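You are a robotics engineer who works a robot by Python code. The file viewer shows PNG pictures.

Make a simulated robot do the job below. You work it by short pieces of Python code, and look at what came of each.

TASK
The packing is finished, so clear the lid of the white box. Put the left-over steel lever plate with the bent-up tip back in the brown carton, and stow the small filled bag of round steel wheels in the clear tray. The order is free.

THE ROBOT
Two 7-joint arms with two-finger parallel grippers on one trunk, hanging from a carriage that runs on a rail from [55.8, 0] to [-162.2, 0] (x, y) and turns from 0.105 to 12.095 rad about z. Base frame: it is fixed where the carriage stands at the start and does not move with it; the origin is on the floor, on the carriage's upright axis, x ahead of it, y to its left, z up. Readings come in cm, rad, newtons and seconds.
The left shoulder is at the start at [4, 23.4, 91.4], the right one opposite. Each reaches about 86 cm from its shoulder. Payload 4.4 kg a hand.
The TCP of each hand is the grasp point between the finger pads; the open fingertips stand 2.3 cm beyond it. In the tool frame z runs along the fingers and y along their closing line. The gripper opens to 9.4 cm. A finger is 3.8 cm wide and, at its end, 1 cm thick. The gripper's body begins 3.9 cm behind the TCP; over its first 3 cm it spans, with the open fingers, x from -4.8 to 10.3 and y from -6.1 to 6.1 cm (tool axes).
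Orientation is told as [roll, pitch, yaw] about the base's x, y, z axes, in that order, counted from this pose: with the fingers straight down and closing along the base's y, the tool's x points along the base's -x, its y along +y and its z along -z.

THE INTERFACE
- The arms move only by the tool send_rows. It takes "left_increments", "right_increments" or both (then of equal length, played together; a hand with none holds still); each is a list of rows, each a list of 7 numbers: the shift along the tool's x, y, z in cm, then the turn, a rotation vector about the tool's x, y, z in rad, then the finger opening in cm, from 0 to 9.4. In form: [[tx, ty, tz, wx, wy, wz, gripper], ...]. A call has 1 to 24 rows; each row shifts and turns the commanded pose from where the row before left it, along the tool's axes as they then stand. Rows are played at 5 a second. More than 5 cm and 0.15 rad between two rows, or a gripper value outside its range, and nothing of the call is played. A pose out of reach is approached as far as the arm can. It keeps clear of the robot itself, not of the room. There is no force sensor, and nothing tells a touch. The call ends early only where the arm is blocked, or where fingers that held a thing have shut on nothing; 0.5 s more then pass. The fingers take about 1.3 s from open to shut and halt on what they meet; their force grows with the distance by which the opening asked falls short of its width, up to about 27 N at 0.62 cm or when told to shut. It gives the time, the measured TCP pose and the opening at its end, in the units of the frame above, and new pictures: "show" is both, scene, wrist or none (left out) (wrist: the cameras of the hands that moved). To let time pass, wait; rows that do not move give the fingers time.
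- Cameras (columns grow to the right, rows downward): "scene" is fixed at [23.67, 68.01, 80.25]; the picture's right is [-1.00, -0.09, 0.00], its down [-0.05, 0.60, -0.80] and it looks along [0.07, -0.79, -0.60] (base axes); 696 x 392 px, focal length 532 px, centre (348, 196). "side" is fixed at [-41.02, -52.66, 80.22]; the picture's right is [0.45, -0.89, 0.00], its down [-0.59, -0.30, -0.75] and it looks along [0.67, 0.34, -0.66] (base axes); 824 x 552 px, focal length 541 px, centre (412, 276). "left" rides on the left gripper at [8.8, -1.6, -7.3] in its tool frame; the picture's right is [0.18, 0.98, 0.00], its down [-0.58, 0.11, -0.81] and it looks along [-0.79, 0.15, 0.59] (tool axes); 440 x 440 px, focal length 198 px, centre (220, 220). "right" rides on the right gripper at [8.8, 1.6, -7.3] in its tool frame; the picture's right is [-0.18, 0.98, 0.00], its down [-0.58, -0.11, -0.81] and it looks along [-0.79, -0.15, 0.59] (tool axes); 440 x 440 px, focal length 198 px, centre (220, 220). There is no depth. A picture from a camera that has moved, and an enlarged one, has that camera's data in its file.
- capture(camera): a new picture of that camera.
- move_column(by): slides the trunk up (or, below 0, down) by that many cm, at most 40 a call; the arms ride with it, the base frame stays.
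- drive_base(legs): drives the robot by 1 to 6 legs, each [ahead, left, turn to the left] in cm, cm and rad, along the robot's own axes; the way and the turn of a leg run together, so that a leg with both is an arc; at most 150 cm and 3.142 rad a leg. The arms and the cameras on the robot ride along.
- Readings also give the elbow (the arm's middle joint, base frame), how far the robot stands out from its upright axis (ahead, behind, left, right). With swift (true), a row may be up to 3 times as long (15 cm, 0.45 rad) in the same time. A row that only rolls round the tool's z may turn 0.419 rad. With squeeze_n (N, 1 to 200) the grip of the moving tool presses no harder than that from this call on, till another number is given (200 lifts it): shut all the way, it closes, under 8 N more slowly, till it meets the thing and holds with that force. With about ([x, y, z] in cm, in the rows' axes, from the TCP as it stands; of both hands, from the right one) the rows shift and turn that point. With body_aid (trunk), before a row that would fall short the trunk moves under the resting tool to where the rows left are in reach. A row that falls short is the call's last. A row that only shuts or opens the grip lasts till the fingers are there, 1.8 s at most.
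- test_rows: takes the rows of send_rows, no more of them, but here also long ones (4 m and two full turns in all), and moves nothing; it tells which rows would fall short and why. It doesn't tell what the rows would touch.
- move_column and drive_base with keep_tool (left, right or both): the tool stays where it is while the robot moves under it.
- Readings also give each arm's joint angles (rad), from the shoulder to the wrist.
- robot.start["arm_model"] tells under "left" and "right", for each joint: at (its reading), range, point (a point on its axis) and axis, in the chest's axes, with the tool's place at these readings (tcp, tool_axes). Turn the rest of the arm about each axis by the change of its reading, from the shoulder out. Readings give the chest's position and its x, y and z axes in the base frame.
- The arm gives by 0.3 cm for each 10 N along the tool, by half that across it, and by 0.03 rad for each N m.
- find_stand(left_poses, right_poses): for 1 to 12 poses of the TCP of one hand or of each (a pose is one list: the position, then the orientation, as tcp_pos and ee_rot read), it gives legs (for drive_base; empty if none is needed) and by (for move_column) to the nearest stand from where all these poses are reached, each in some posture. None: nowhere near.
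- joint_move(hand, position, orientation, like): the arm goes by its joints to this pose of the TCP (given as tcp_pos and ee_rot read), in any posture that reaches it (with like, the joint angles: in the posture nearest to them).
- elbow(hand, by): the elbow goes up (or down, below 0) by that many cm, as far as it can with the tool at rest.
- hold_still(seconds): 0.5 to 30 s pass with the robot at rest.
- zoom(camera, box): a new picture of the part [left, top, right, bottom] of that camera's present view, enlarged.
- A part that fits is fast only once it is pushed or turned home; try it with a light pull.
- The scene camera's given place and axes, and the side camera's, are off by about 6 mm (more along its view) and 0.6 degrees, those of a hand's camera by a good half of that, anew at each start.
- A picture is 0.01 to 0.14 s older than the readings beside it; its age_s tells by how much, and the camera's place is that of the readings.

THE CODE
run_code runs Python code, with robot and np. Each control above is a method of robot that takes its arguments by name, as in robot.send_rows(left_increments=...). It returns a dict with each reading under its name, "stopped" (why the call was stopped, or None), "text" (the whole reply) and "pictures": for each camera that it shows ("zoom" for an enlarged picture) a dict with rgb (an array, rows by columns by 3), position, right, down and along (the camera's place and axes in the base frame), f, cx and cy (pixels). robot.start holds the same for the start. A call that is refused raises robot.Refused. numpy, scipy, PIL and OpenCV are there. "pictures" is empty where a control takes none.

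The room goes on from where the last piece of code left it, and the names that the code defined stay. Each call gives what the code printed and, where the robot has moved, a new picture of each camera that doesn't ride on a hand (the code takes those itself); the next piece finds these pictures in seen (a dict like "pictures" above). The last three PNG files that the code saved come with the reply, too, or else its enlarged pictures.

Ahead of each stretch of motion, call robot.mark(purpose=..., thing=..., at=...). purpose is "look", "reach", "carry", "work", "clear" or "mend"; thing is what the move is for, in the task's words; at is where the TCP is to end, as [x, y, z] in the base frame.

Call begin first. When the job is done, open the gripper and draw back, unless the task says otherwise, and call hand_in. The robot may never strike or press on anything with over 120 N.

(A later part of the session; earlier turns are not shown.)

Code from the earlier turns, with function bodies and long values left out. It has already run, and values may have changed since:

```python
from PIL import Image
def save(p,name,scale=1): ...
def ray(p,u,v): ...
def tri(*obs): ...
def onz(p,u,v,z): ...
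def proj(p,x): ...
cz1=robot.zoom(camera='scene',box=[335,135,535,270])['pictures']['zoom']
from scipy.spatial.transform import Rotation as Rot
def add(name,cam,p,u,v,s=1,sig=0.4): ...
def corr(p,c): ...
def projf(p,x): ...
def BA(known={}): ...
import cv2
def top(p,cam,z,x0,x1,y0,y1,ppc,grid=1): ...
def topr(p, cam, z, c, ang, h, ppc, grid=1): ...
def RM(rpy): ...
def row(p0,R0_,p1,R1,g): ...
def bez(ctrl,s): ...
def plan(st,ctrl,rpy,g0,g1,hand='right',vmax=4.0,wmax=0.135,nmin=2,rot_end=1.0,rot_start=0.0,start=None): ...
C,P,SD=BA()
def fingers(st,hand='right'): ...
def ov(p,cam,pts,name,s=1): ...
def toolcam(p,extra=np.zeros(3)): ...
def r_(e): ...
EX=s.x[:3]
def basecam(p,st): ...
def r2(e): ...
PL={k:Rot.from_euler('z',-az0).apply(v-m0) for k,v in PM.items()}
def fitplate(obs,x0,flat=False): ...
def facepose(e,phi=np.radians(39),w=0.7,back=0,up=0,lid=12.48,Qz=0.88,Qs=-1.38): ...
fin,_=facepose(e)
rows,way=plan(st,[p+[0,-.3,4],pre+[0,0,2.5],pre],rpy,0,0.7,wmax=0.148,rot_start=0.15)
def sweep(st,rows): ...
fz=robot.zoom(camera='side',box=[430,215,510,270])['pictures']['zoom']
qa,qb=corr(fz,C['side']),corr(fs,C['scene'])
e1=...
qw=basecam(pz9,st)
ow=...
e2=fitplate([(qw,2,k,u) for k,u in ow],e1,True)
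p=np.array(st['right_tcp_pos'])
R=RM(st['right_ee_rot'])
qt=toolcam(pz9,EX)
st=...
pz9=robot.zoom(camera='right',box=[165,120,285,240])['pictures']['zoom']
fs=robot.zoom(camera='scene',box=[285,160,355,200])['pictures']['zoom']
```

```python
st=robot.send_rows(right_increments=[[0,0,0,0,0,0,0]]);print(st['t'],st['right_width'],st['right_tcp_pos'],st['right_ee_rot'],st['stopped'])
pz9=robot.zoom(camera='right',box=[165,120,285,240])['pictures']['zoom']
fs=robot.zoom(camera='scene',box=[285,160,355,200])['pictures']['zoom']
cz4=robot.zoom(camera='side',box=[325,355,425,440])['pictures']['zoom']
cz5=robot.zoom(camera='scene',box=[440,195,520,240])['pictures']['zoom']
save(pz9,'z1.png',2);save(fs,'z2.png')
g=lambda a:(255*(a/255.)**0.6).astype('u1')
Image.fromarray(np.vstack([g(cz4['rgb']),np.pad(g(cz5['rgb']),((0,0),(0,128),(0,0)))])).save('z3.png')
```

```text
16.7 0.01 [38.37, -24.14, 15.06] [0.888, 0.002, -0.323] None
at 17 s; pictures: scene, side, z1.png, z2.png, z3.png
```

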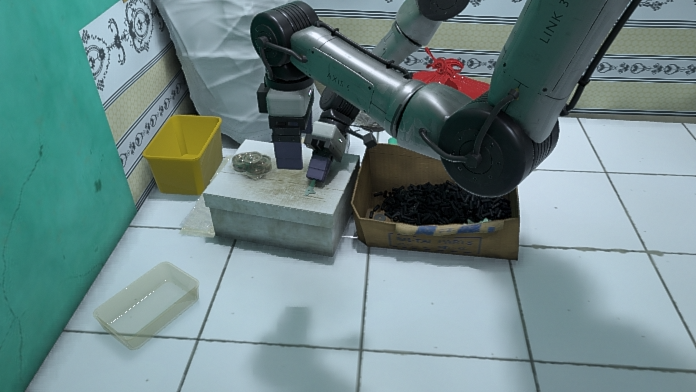

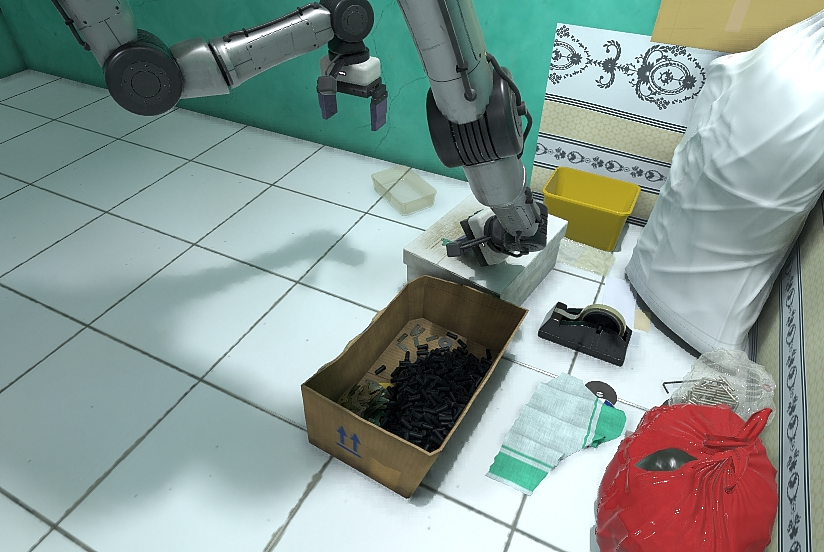

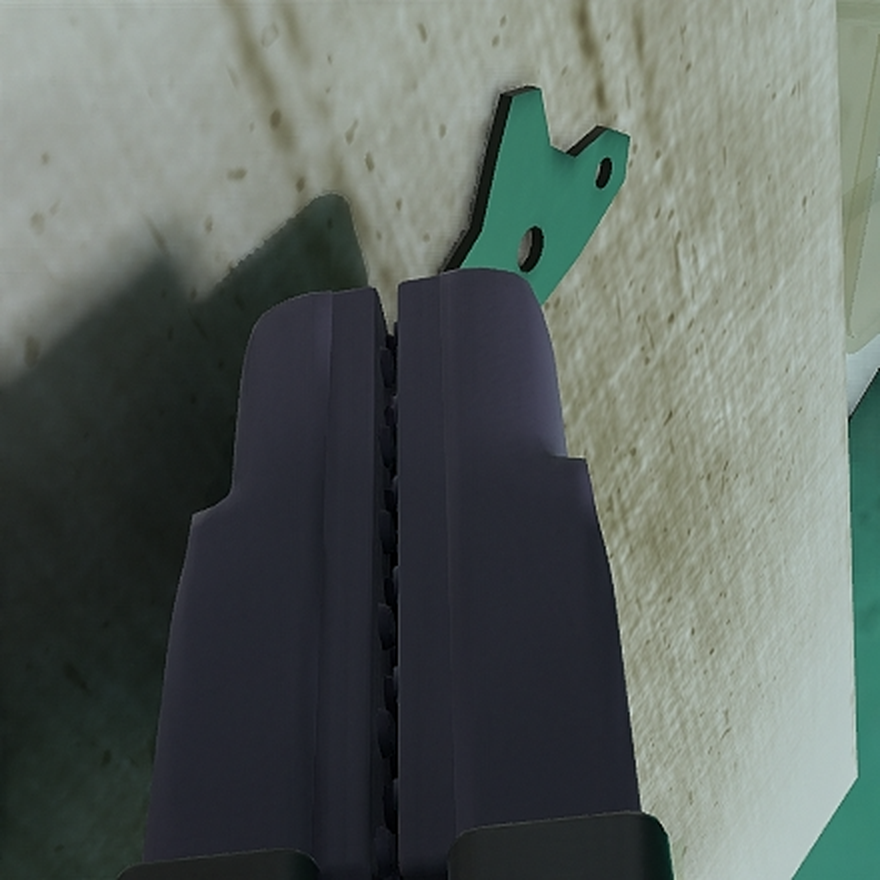

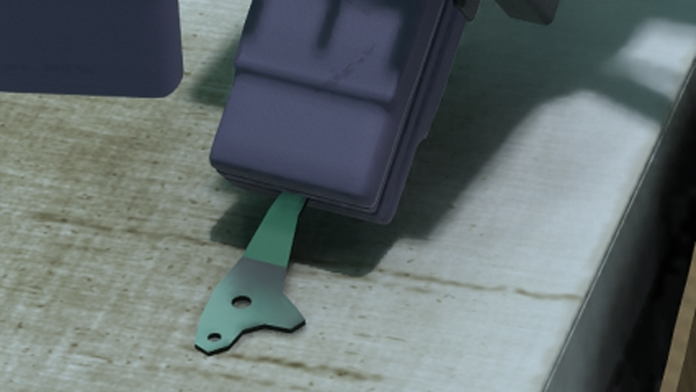

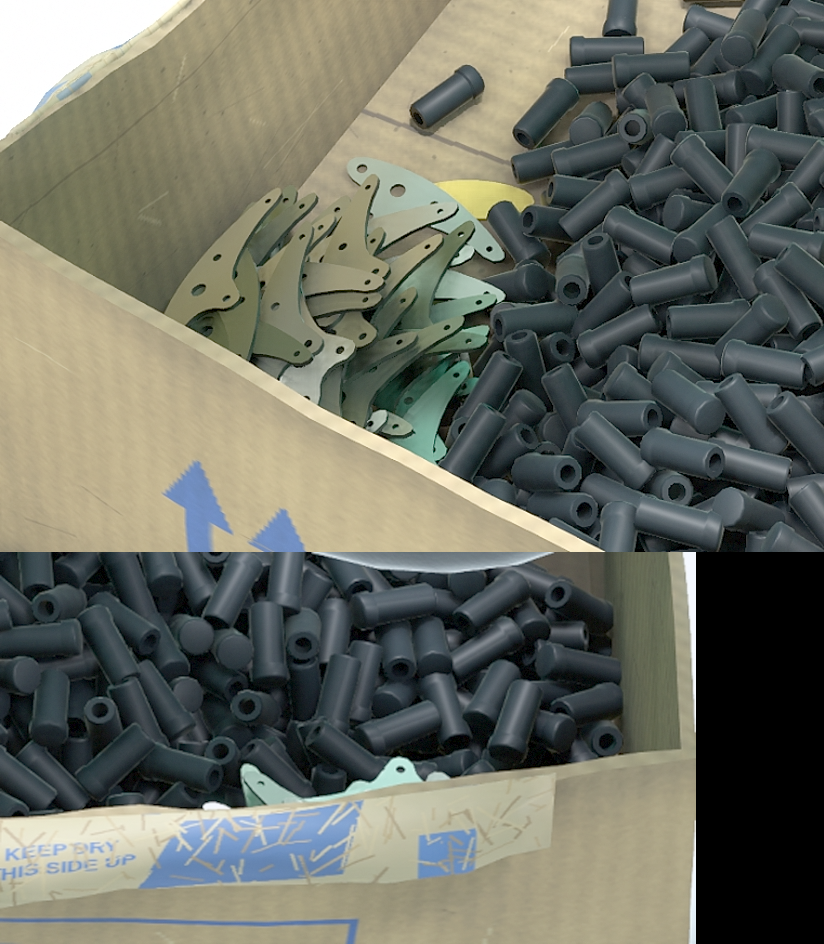

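```python
rel_rpy=[0.47,0,-0.32];Rr=RM(rel_rpy);rel=np.array([10.8,-18.3,1.0])-Rr@[0.15,1.85,6.4];print(rel)
robot.mark(purpose='carry',thing='steel lever plate with the bent-up tip',at=[float(x) for x in rel])
p=np.array(st['right_tcp_pos'])
rows,way=plan(st,[p+[0,0,2],p+[-1,0,3]],st['right_ee_rot'],0,0,nmin=4)
st=robot.send_rows(right_increments=rows);print(st['text'])
pz10=robot.zoom(camera='right',box=[165,120,285,240])['pictures']['zoom']
fs=robot.zoom(camera='scene',box=[285,150,365,200])['pictures']['zoom']
save(pz10,'z1.png',2);save(fs,'z2.png')
```

```text
[  9.51177637 -22.66418764   5.86819742]
t: 18.0
left_tcp_pos: [38.05, -0.63, 37.6]
left_ee_rot: [0.001, 0.001, -0.001]
left_width: 9.41
left_joint angles: [0.14, -0.084, -0.621, 1.623, 0.014, -1.785, 0.63]
left_elbow: [11.53, 18.67, 50.08]
right_tcp_pos: [37.49, -24.35, 18.08]
right_ee_rot: [0.886, 0.003, -0.324]
right_width: 0.0
right_joint angles: [0.101, 0.37, -0.407, 0.848, 1.689, -0.895, -0.433]
right_elbow: [10.51, -35.94, 51.8]
right joints allow a turn about the tool's z of: [3.491, -2.443]
trunk travel left (down, up): [-0.1, 76.9]
robot x, y, heading: [0.0, -0.29, 0.004]
stands out: [43.4, 9.4, 29.7, 43.2]
chest position: [0.03, -0.02, 86.43]
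chest axes: [[1.0, 0.0, 0.0002], [0.0, 1.0, 0.0002], [-0.0002, -0.0002, 1.0]]
at 18 s; pictures: scene, side, z1.png, z2.png
```

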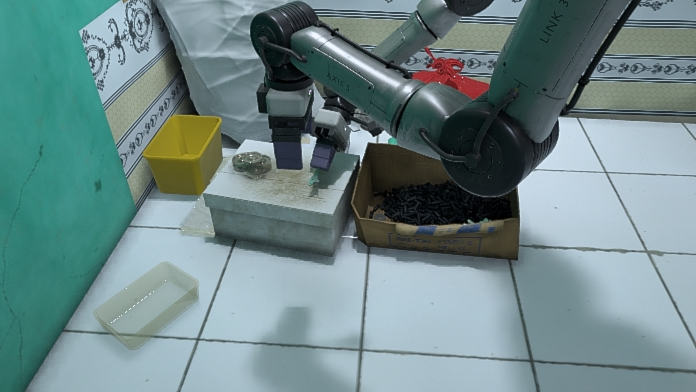

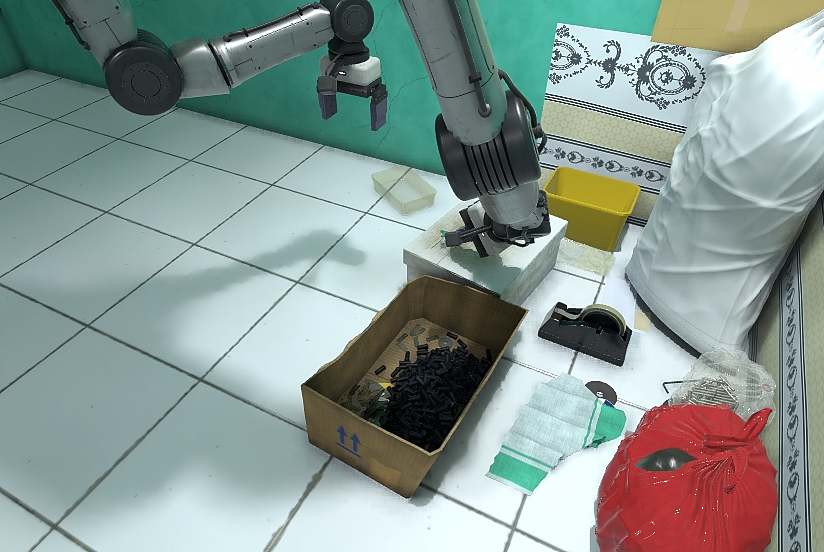

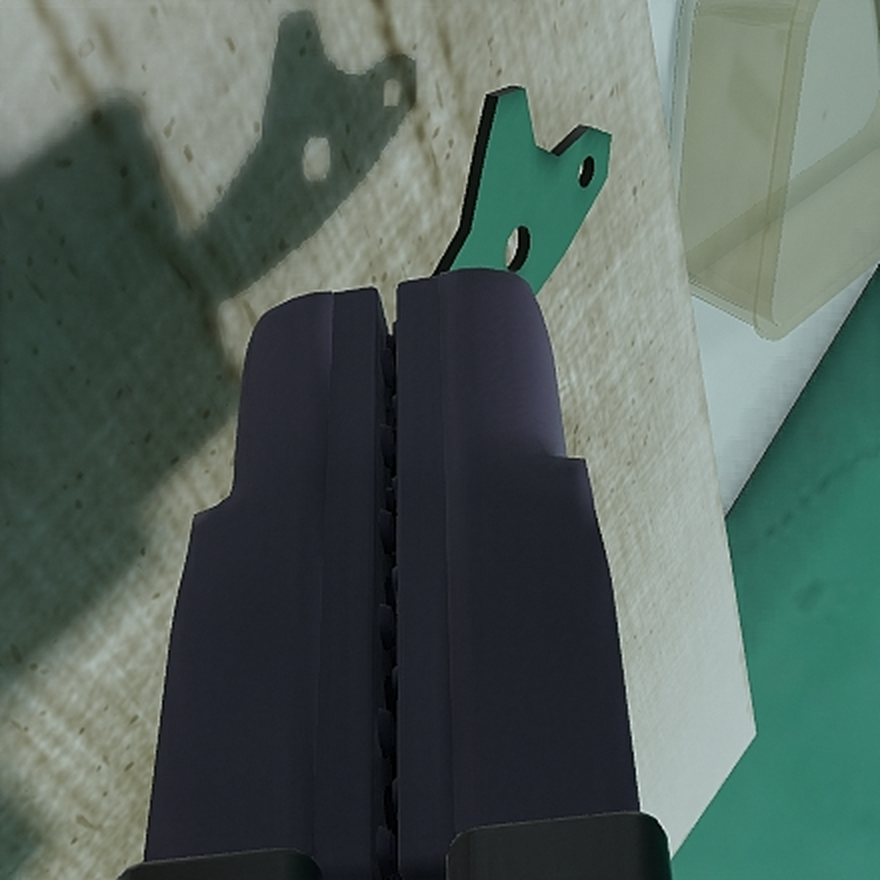

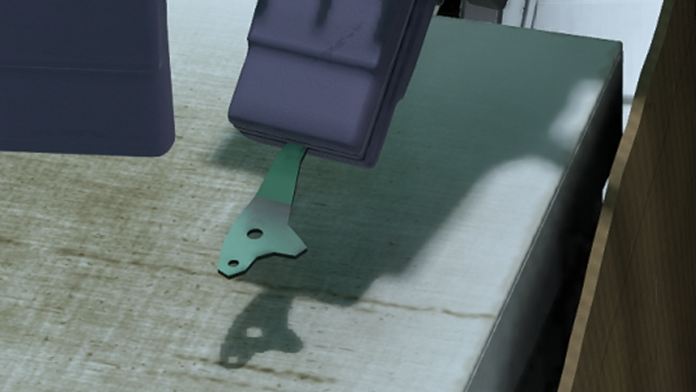

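```python
qc=corr(cz1,C['scene']);o,d=ray(qc,590/1.5,200/1.5);print('heap top at most',[(o+d*(y-o[1])/d[1]).round(1) for y in(-28,-31,-34,-37)])
hov=rel+[0,0,4.0]
rows,way=plan(st,[[24,-23.6,21.5],[9.6,-22.8,19.5],hov],rel_rpy,0,0,vmax=3.4,rot_start=0.2,rot_end=0.9)
print(robot.test_rows(right_increments=rows)['text'])
pp=np.array(st['right_tcp_pos']);RR=RM(st['right_ee_rot']);ok=True
for r in rows:
    pp=pp+RR@r[:3];RR=RR@Rot.from_rotvec(r[3:6]).as_matrix()
    for x in ([0,1.85,6.5],[-1.9,-1.1,2.3],[-4.8,-5.3,-3.9]):
        w=pp+RR@x
        if w[0]>26 and w[2]<14.5: ok=False
print(ok,way.round(1))
if ok:
    st=robot.send_rows(right_increments=rows,show='wrist');print(st['text'])
    R2=st['pictures']['right'];Image.fromarray(cv2.resize(g(R2['rgb']),None,fx=2,fy=2,interpolation=cv2.INTER_CUBIC)).save('z1.png')
    wz=robot.zoom(camera='right',box=[110,20,330,240])['pictures']['zoom'];Image.fromarray(cv2.resize(g(wz['rgb']),None,fx=2,fy=2,interpolation=cv2.INTER_CUBIC)).save('z2.png')
    cz6=robot.zoom(camera='scene',box=[380,140,530,240])['pictures']['zoom'];Image.fromarray(cv2.resize(g(cz6['rgb']),None,fx=1.5,fy=1.5)).save('z3.png')
```

```text
heap top at most [array([  9.6, -28. ,  11.1]), array([  9.1, -31. ,   9. ]), array([  8.7, -34. ,   6.9]), array([  8.3, -37. ,   4.7])]
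every row is in reach
True [[ 36.9 -24.3  18.2]
 [ 35.1 -24.2  18.6]
 [ 32.  -24.   19.2]
 [ 28.9 -23.9  19.5]
 [ 25.8 -23.7  19.6]
 [ 22.7 -23.5  19.5]
 [ 19.6 -23.3  19.1]
 [ 16.6 -23.2  18.3]
 [ 13.8 -23.   17. ]
 [ 11.4 -22.8  15. ]
 [  9.9 -22.7  12.3]
 [  9.5 -22.7  10.5]
 [  9.5 -22.7   9.9]]
t: 21.1
left_tcp_pos: [37.94, -0.64, 37.57]
left_ee_rot: [0.001, 0.001, -0.001]
left_width: 9.41
left_joint angles: [0.14, -0.084, -0.623, 1.625, 0.014, -1.787, 0.63]
left_elbow: [11.87, 18.36, 49.78]
right_tcp_pos: [9.42, -22.8, 9.84]
right_ee_rot: [0.472, 0.0, -0.318]
right_width: 0.0
right_joint angles: [-0.377, 0.422, -0.592, 1.126, 1.166, -0.374, -0.017]
right_elbow: [-6.3, -37.06, 52.87]
right joints allow a turn about the tool's z of: [3.665, -6.283]
trunk travel left (down, up): [-0.1, 76.9]
robot x, y, heading: [0.0, -0.29, 0.004]
stands out: [43.3, 14.9, 29.7, 45.1]
chest position: [-0.03, -0.04, 86.37]
chest axes: [[1.0, 0.0, -0.0002], [0.0, 1.0, 0.0], [0.0002, 0.0, 1.0]]
at 21 s; pictures: scene, side, z1.png, z2.png, z3.png
```

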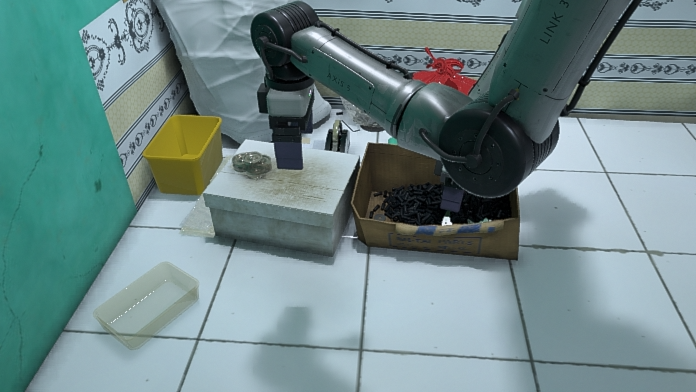

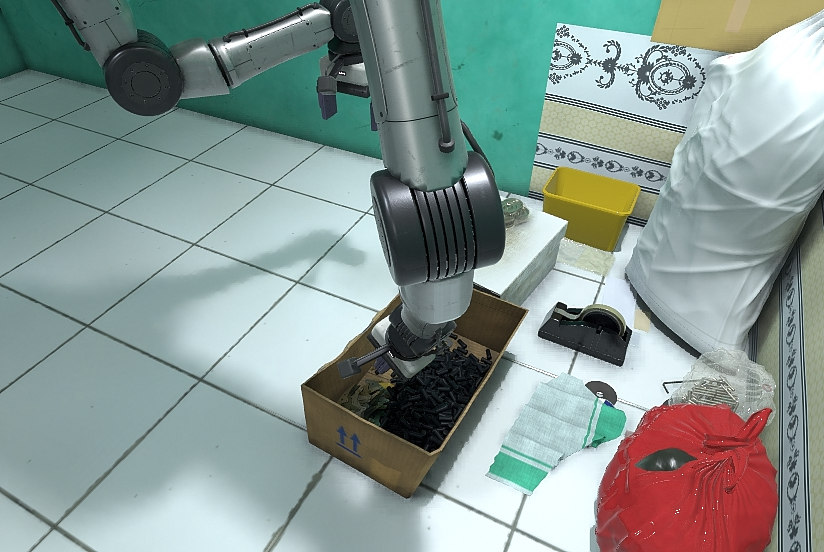

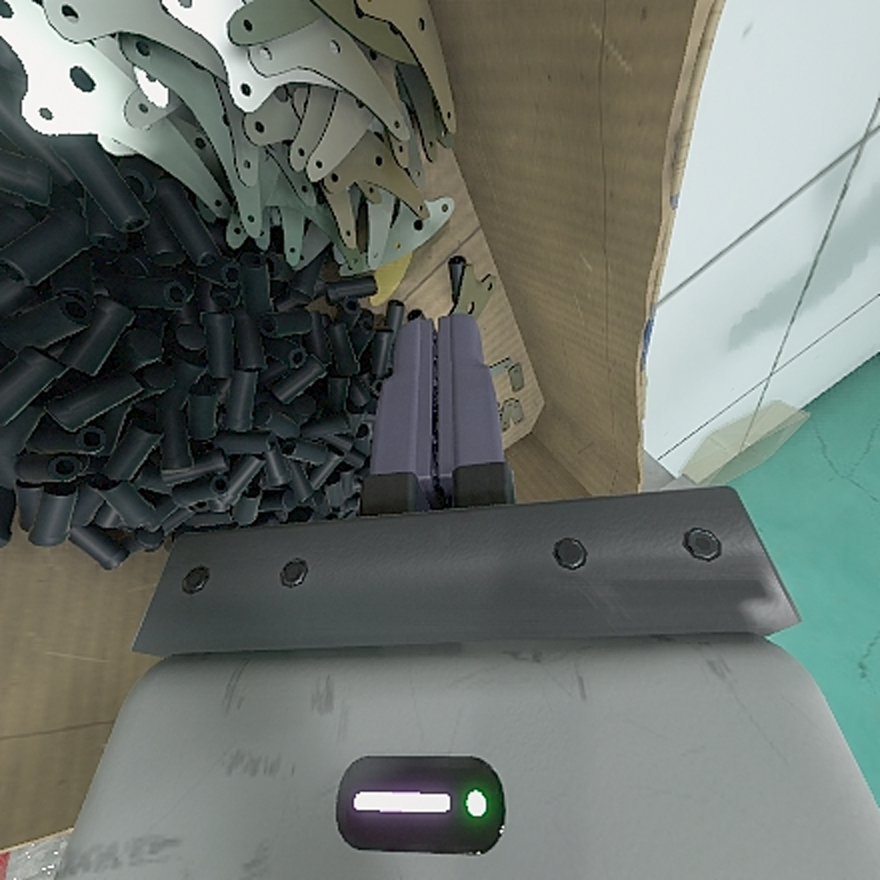

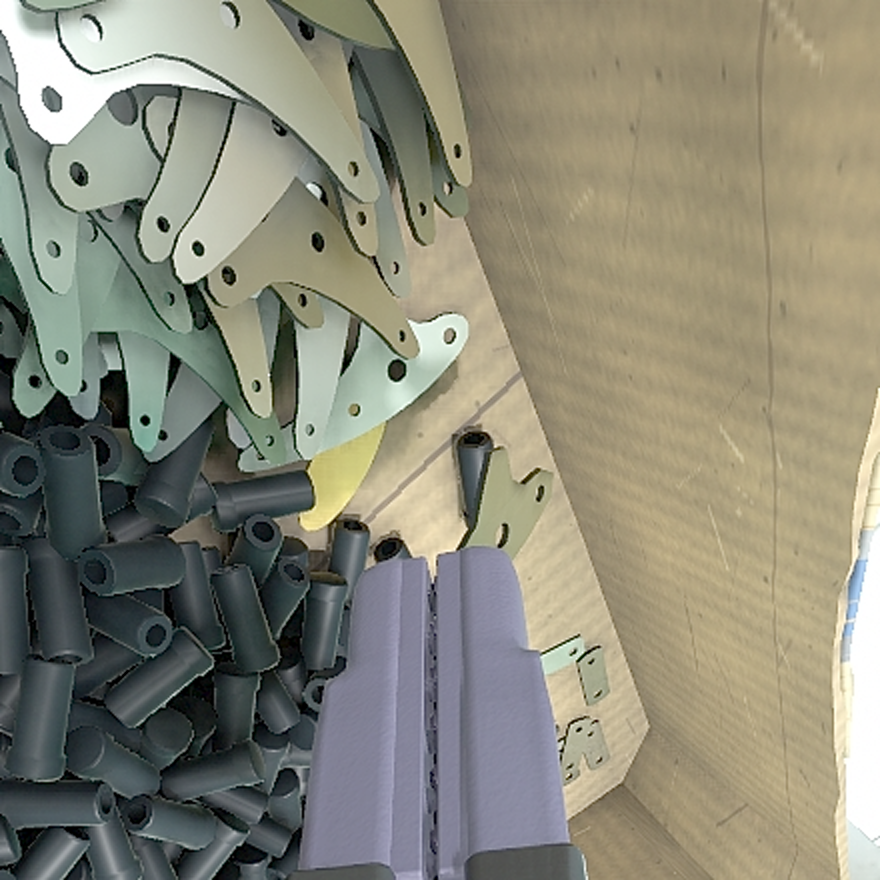

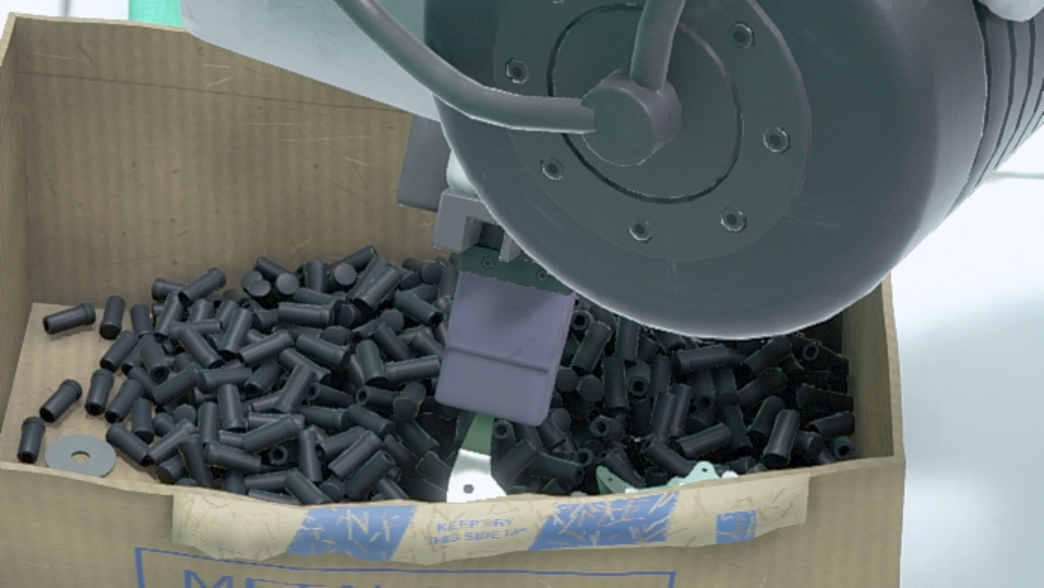

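```python
qw=basecam(wz,st);q4=corr(cz4,C['side']);qW=basecam(R2,st)
for a_,b_ in [((449,335),(362,168)),((397,370),(397,190)),((402,336),(371,183)),((309,429),(439,210)),((270,440),(462,232)),((474,440),(418,117)),((52,98),(341,350))]:
    print(tri((qw,a_[0]/2,a_[1]/2),(q4,*b_)))
hs=[(572,290),(557,348),(631,126),(735,201),(649,418),(714,463),(572,473),(676,491),(500,322),(520,437)]
hw=[(268,327),(296,357),(230,274),(73,308),(64,467),(90,440),(135,224),(351,306),(288,446),(272,441)]
for a_ in hw:
    for b_ in hs:
        x,r_=tri((qW,a_[0]/2,a_[1]/2),(q4,*b_))
        if r_[0]<0.12 and 0.5<x[2]<9: print(a_,b_,x,r_)
Image.fromarray(np.vstack([np.hstack([g(top(q_,None,z,2,18,-35,-15,28,2)) for q_ in (qW,q4)]) for z in (3,5)])).save('z1.png')
```

```text
(array([ 10.37, -17.54,  -0.16]), [0.13, 0.13])
(array([ 10.  , -18.93,   0.11]), [0.1, 0.1])
(array([  8.63, -18.9 ,   1.92]), [0.19, 0.19])
(array([  8.38, -21.29,   2.5 ]), [0.11, 0.11])
(array([  8.35, -21.98,   1.95]), [0.14, 0.14])
(array([ 12.73, -18.09,  -0.15]), [0.05, 0.05])
(array([  2.69, -21.55,   3.61]), [0.18, 0.18])
(268, 327) (572, 290) [  7.48 -25.86   2.91] [0.09, 0.09]
(230, 274) (500, 322) [  5.08 -25.03   4.  ] [0.09, 0.09]
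(288, 446) (735, 201) [ 11.   -28.91   4.34] [0.11, 0.11]
at 21 s; pictures: z1.png
```

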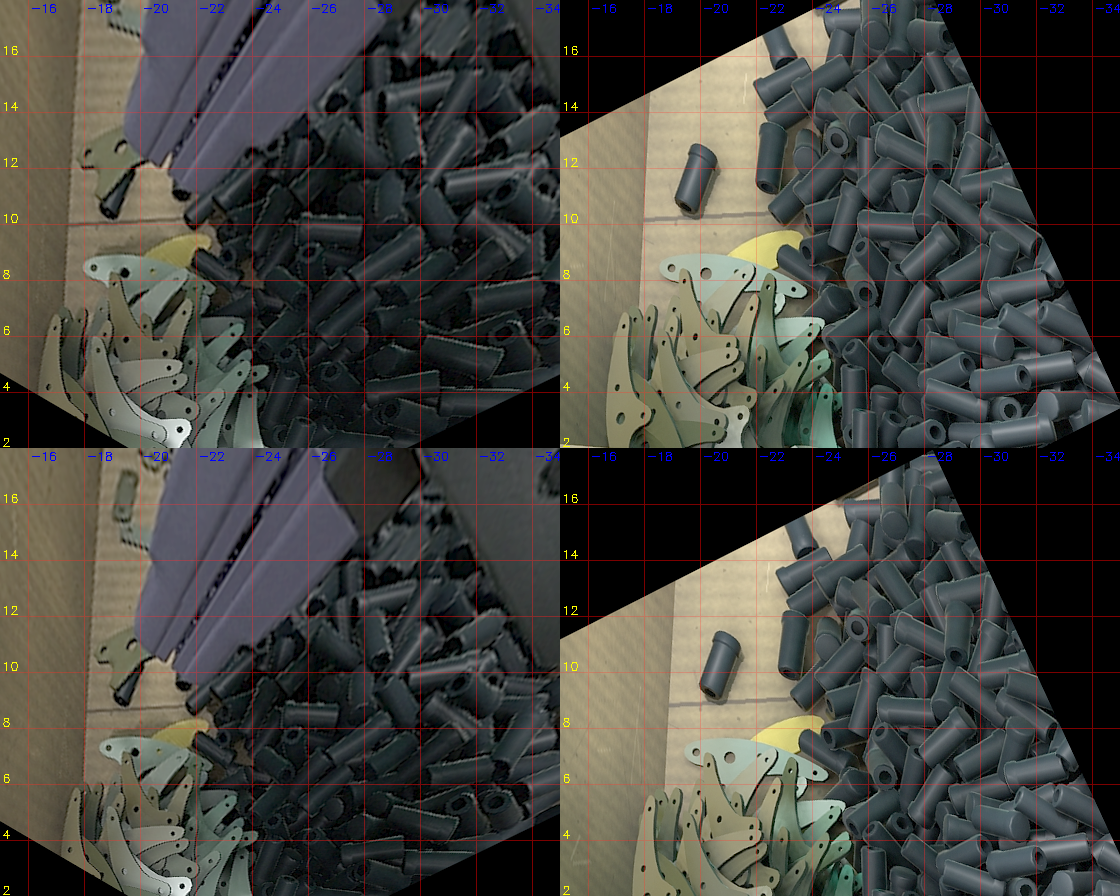

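```python
p=np.array(st['right_tcp_pos']);tgt=np.array([10.05,-22.7,5.75])
robot.mark(purpose='carry',thing='steel lever plate with the bent-up tip',at=[float(x) for x in tgt])
rows,way=plan(st,[tgt+[0,0,1.5],tgt],rel_rpy,0,0,nmin=5)
st=robot.send_rows(right_increments=rows);print(st['t'],st['right_tcp_pos'],st['right_ee_rot'],st['stopped'])
wz=robot.zoom(camera='right',box=[140,70,320,250])['pictures']['zoom'];Image.fromarray(cv2.resize(g(wz['rgb']),None,fx=2,fy=2,interpolation=cv2.INTER_CUBIC)).save('z1.png')
if st['stopped'] is None:
    robot.mark(purpose='clear',thing='steel lever plate with the bent-up tip',at=[15.8,-27.9,21.5])
    st=robot.send_rows(right_increments=[[0,0,0,0,0,0,1.4]]);print(st['text'])
    wz=robot.zoom(camera='right',box=[140,70,320,250])['pictures']['zoom'];Image.fromarray(cv2.resize(g(wz['rgb']),None,fx=2,fy=2,interpolation=cv2.INTER_CUBIC)).save('z2.png')
```

```text
22.4 [10.01, -22.62, 5.5] [0.465, -0.004, -0.318] None
t: 23.2
left_tcp_pos: [37.98, -0.65, 37.58]
left_ee_rot: [0.001, 0.001, -0.001]
left_width: 9.41
left_joint angles: [0.14, -0.086, -0.621, 1.625, 0.014, -1.787, 0.63]
left_elbow: [11.87, 18.36, 49.78]
right_tcp_pos: [10.04, -22.6, 5.51]
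right_ee_rot: [0.466, -0.003, -0.32]
right_width: 1.39
right_joint angles: [-0.264, 0.309, -0.571, 0.82, 1.501, -0.361, -0.45]
right_elbow: [-2.86, -33.18, 50.58]
right joints allow a turn about the tool's z of: [3.491, -2.443]
trunk travel left (down, up): [-0.1, 76.9]
robot x, y, heading: [0.0, -0.29, 0.004]
stands out: [43.3, 11.2, 29.7, 40.7]
chest position: [0.0, -0.04, 86.37]
chest axes: [[1.0, 0.0, 0.0], [0.0, 1.0, 0.0], [0.0, 0.0, 1.0]]
at 23 s; pictures: scene, side, z1.png, z2.png
```

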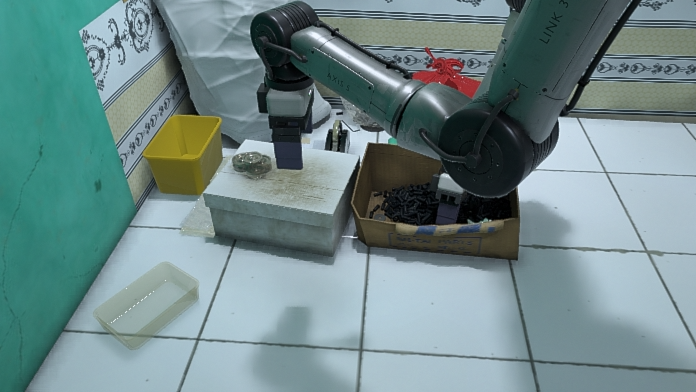

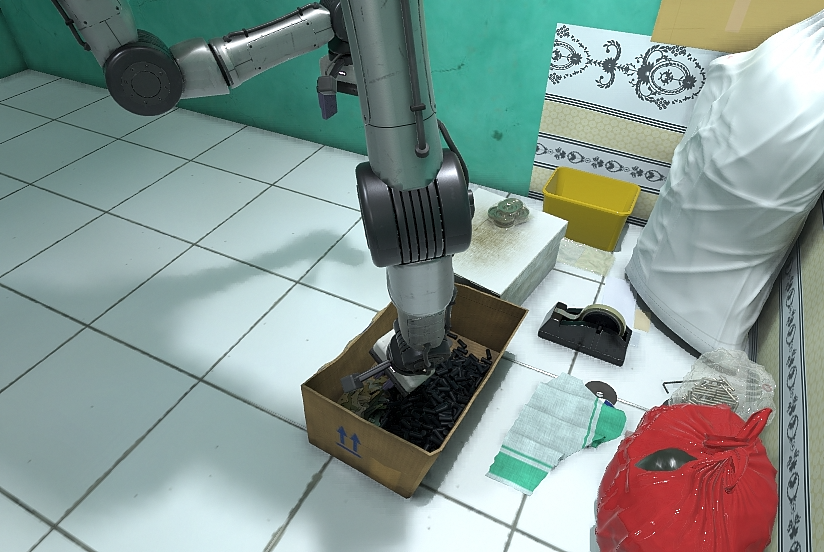

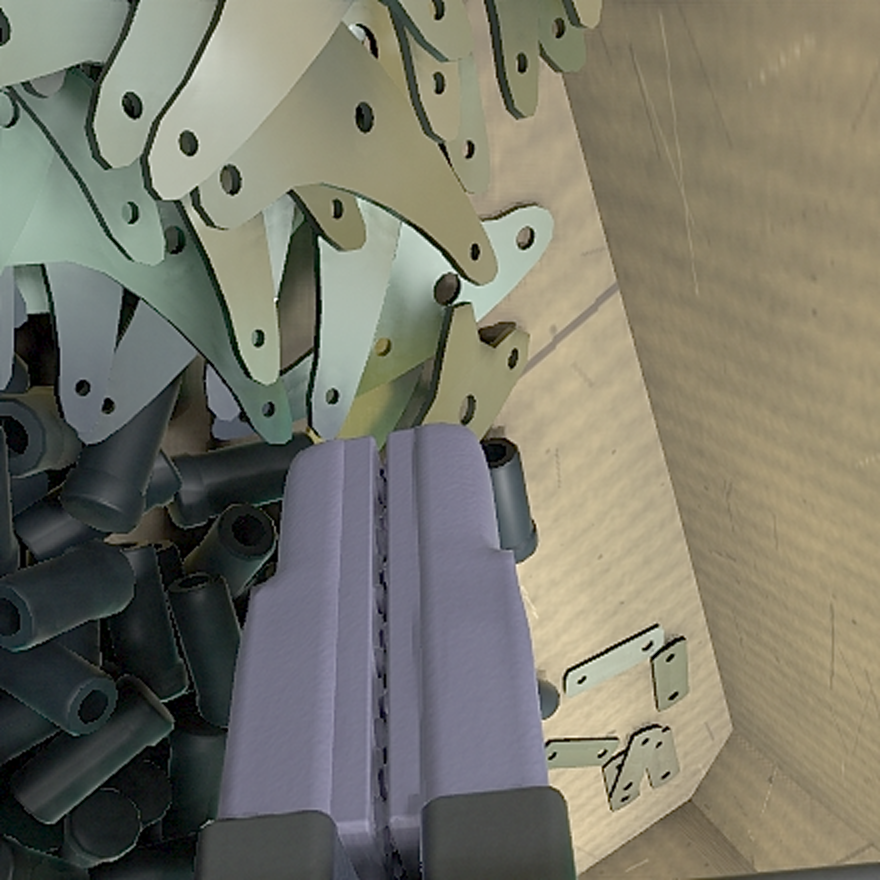

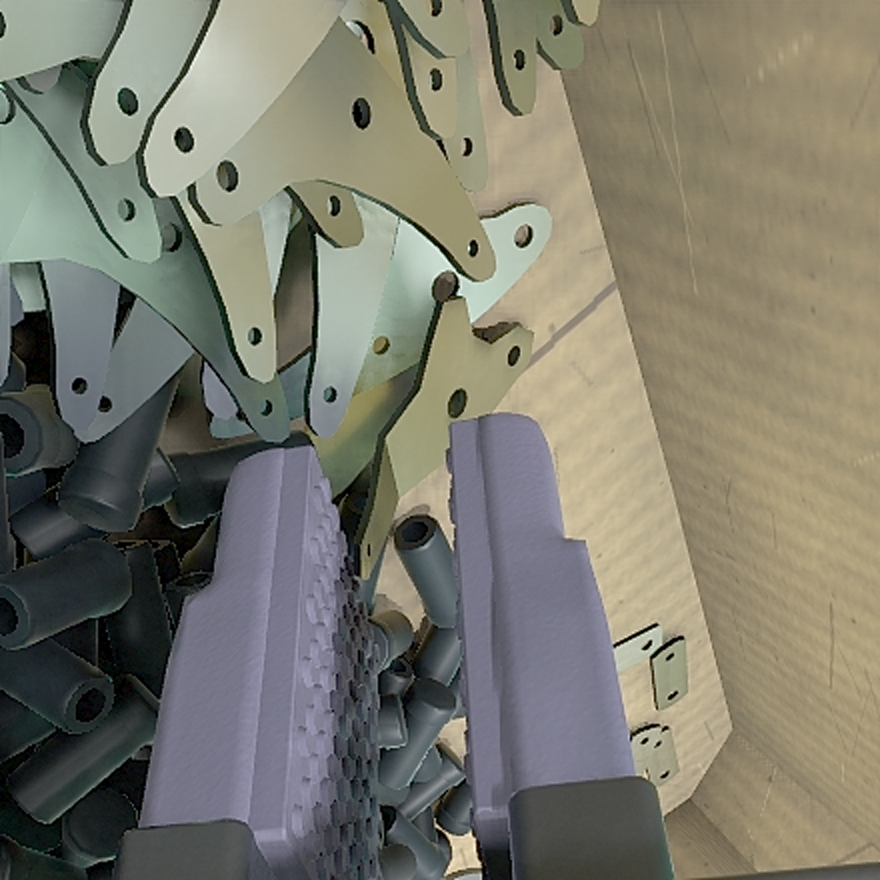

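```python
p=np.array(st['right_tcp_pos']);R=RM(st['right_ee_rot'])
robot.mark(purpose='clear',thing='steel lever plate with the bent-up tip',at=[19.8,-27.87,20.5])
rows,way=plan(st,[p-R[:,2]*9,[12,-27.87,19.5],[19.8,-27.87,20.5]],[0,0,-0.543],1.4,9.4,vmax=3.2,rot_start=0.15)
gs=[1.4,1.4,1.4,3,5,7,9.4]
for i,r in enumerate(rows): r[6]=gs[min(i,6)]
print(way.round(1),robot.test_rows(right_increments=rows)['text'])
st=robot.send_rows(right_increments=rows,show='wrist');print(st['text'])
save(st['pictures']['right'],'z1.png',2)
cz7=robot.zoom(camera='side',box=[325,345,425,430])['pictures']['zoom'];Image.fromarray(g(cz7['rgb'])).save('z2.png')
```

```text
[[ 10.  -22.8   6. ]
 [  9.8 -23.5   7.5]
 [  9.8 -24.6  10.1]
 [ 10.2 -25.6  12.7]
 [ 11.2 -26.5  15.2]
 [ 12.8 -27.2  17.3]
 [ 15.  -27.6  19. ]
 [ 17.6 -27.8  20.1]
 [ 19.2 -27.9  20.4]
 [ 19.8 -27.9  20.5]] every row is in reach
t: 25.7
left_tcp_pos: [37.96, -0.62, 37.57]
left_ee_rot: [0.001, 0.001, -0.001]
left_width: 9.41
left_joint angles: [0.14, -0.084, -0.623, 1.625, 0.014, -1.787, 0.63]
left_elbow: [11.87, 18.36, 49.78]
right_tcp_pos: [19.67, -27.99, 20.52]
right_ee_rot: [0.004, 0.003, -0.549]
right_width: 9.33
right_joint angles: [-0.419, 0.367, -0.272, 1.653, 0.232, -1.148, 0.857]
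right_elbow: [-7.58, -36.06, 52.91]
right joints allow a turn about the tool's z of: [1.745, -5.585]
trunk travel left (down, up): [-0.1, 76.9]
robot x, y, heading: [0.0, -0.29, 0.004]
stands out: [43.3, 15.3, 29.7, 43.3]
chest position: [-0.02, -0.02, 86.37]
chest axes: [[1.0, 0.0, -0.0001], [0.0, 1.0, 0.0002], [0.0001, -0.0002, 1.0]]
at 26 s; pictures: scene, side, z1.png, z2.png
```

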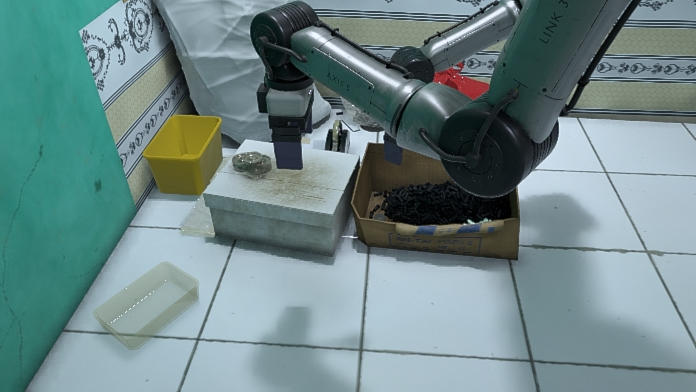

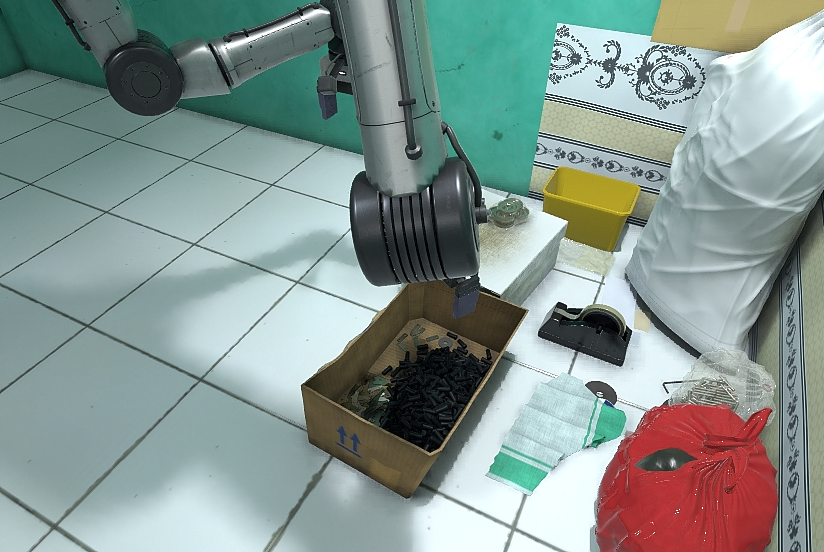

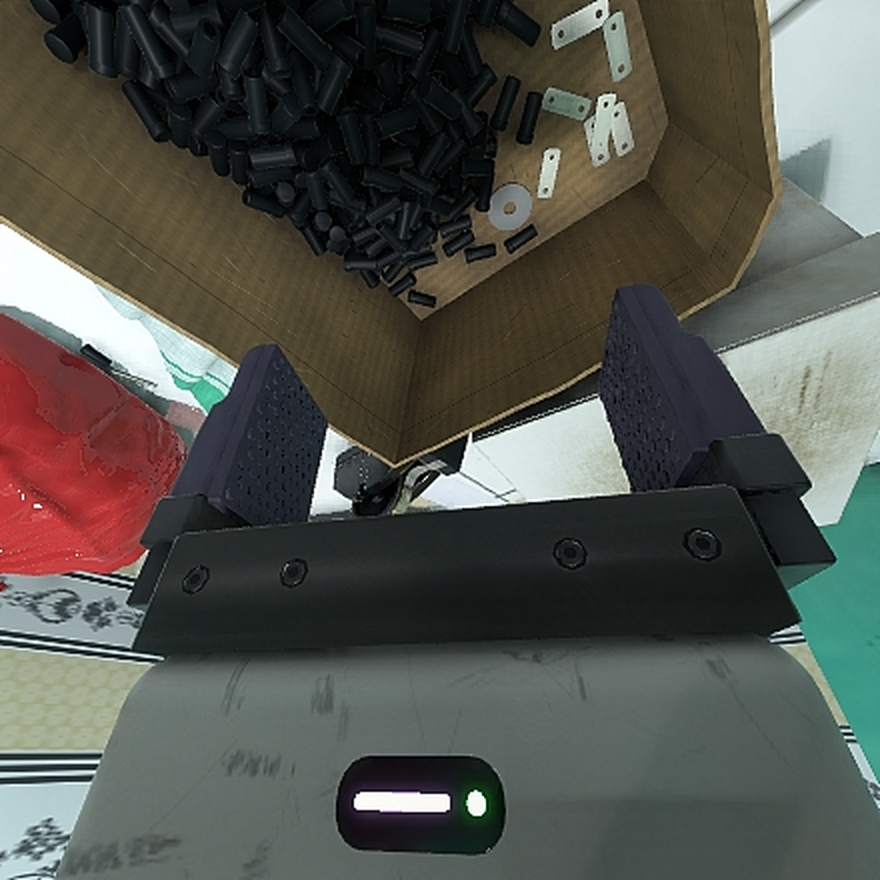

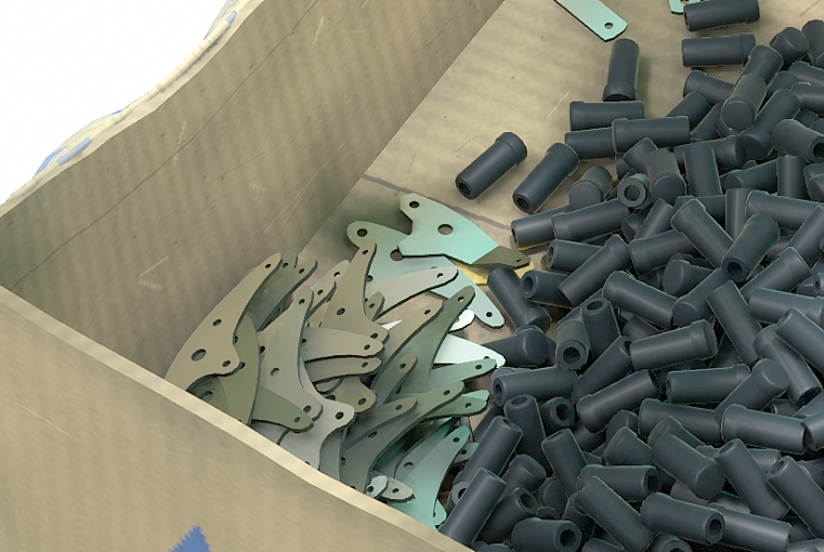

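```python
robot.mark(purpose='reach',thing='small filled bag of round steel wheels',at=[53.8,-27.87,15.1])
st=robot.drive_base(legs=[[34.0,0,0]]);print(st['text'])
R3=robot.capture(camera='right')['pictures']['right'];save(R3,'z1.png',2)
bz5=robot.zoom(camera='right',box=[120,70,320,270])['pictures']['zoom']
q=basecam(bz5,st)
Image.fromarray(np.hstack([topr(q,None,z,(53.8,-27.87),-0.543,(7,7),42) for z in (12.9,14.0)])).save('z2.png')
bz6=robot.zoom(camera='side',box=[465,160,565,240])['pictures']['zoom'];ov(bz6,'side',fingers(st),'z3.png')
```

```text
t: 28.8
left_tcp_pos: [71.37, -0.7, 37.63]
left_ee_rot: [0.001, 0.001, 0.001]
left_width: 9.41
left_joint angles: [0.14, -0.086, -0.621, 1.625, 0.014, -1.787, 0.63]
left_elbow: [44.91, 18.52, 50.06]
right_tcp_pos: [53.23, -28.01, 20.62]
right_ee_rot: [0.006, 0.003, -0.545]
right_width: 9.33
right_joint angles: [-0.417, 0.367, -0.272, 1.651, 0.234, -1.147, 0.855]
right_elbow: [25.67, -35.92, 52.71]
trunk travel left (down, up): [0.0, 77.0]
robot x, y, heading: [33.06, 0.27, 0.005]
stands out: [43.4, 15.2, 29.7, 43.4]
chest position: [33.35, 0.01, 86.23]
chest axes: [[1.0, 0.0018, 0.0003], [-0.0018, 1.0, 0.0], [-0.0003, 0.0, 1.0]]
at 29 s; pictures: scene, side, z1.png, z2.png, z3.png
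```

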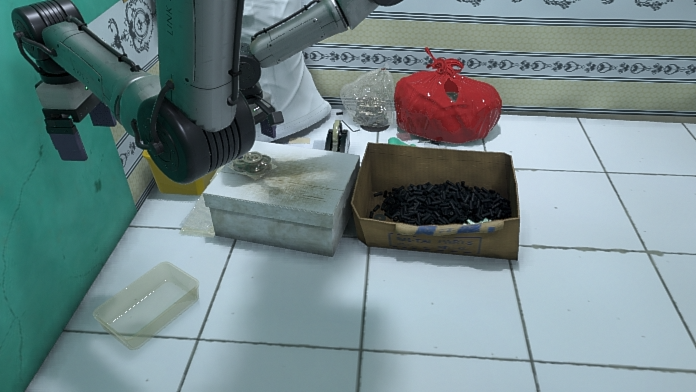

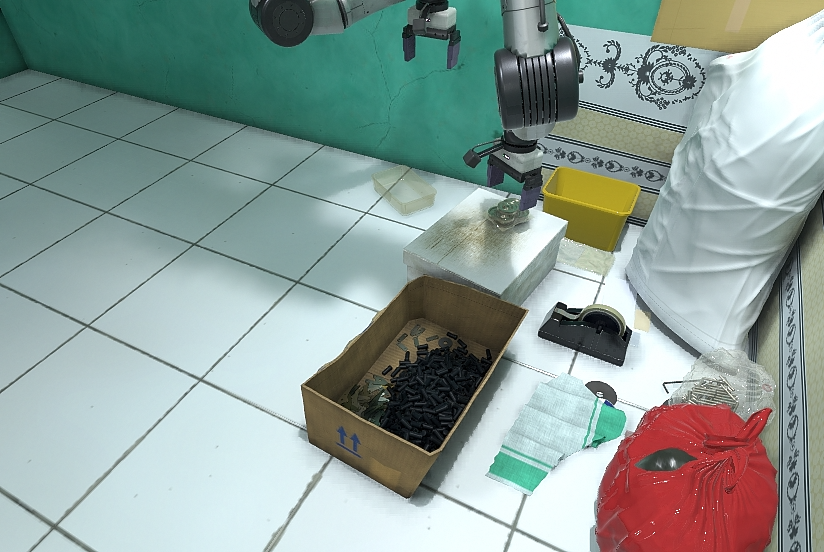

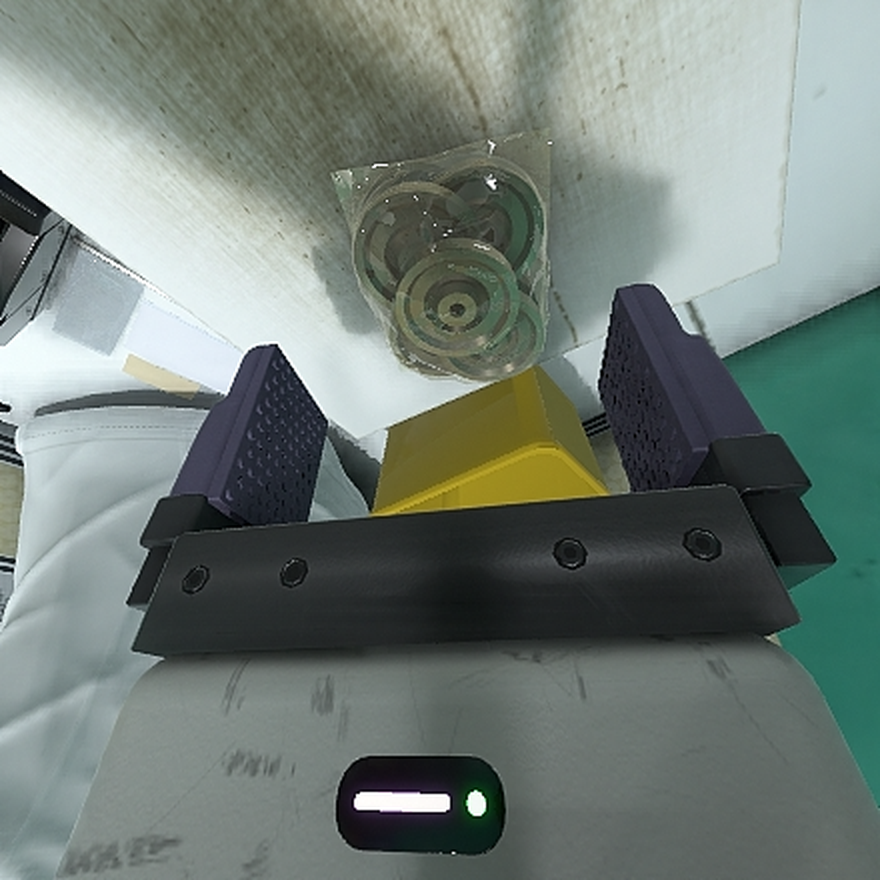

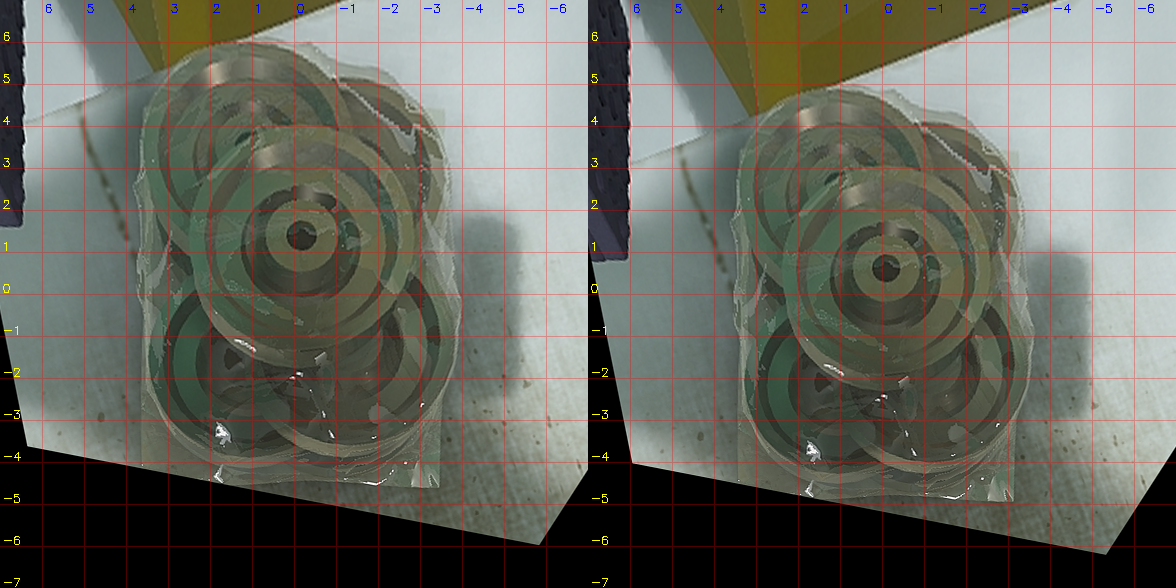

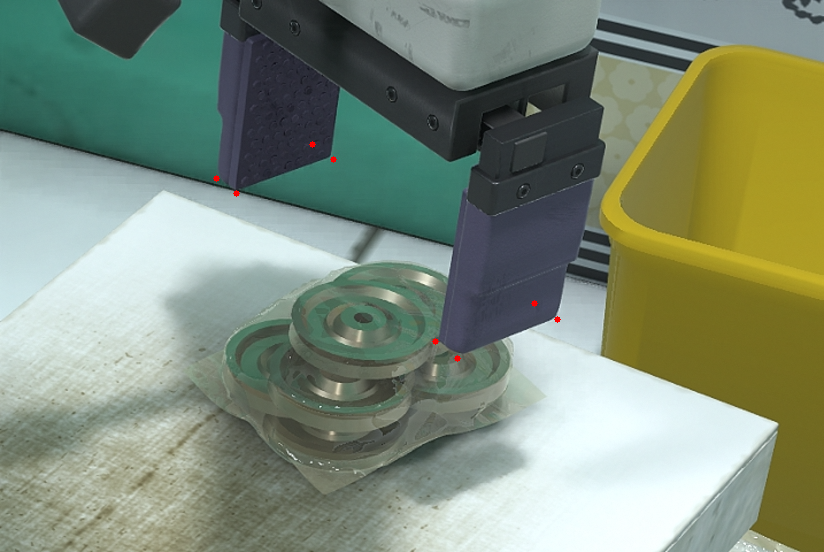

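```python
tgt=np.array([53.75,-27.8,14.97])
rows,way=plan(st,[tgt+[0,0,3.5],tgt],[0,0,-0.543],9.4,9.4,nmin=5)
st=robot.send_rows(right_increments=rows);print(st['t'],st['right_tcp_pos'],st['right_ee_rot'],st['stopped'])
if st['stopped'] is None:
    st=robot.send_rows(right_increments=[[0,0,0,0,0,0,0]],show='wrist');print(st['text'])
    R4=st['pictures']['right'];save(R4,'z1.png',2);stg=st
bz6=robot.zoom(camera='side',box=[465,160,565,240])['pictures']['zoom'];save(bz6,'z2.png')
```

```text
30.1 [53.54, -27.76, 15.01] [-0.002, -0.004, -0.545] None
t: 33.1
left_tcp_pos: [71.16, -0.56, 37.65]
left_ee_rot: [0.001, 0.001, 0.001]
left_width: 9.41
left_joint angles: [0.14, -0.086, -0.621, 1.625, 0.014, -1.787, 0.63]
left_elbow: [44.91, 18.52, 50.06]
right_tcp_pos: [53.79, -27.76, 14.96]
right_ee_rot: [-0.004, -0.003, -0.545]
right_width: 0.64
right_joint angles: [-0.325, 0.309, -0.298, 1.398, 0.213, -1.004, 0.819]
right_elbow: [28.65, -33.95, 51.43]
right joints allow a turn about the tool's z of: [1.92, -5.585]
trunk travel left (down, up): [0.0, 77.0]
robot x, y, heading: [33.06, 0.27, 0.005]
stands out: [43.4, 12.7, 29.7, 41.1]
chest position: [33.16, -0.07, 86.37]
chest axes: [[1.0, 0.0018, 0.0001], [-0.0018, 1.0, 0.0], [-0.0001, 0.0, 1.0]]
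at 33 s; pictures: scene, side, z1.png, z2.png
```

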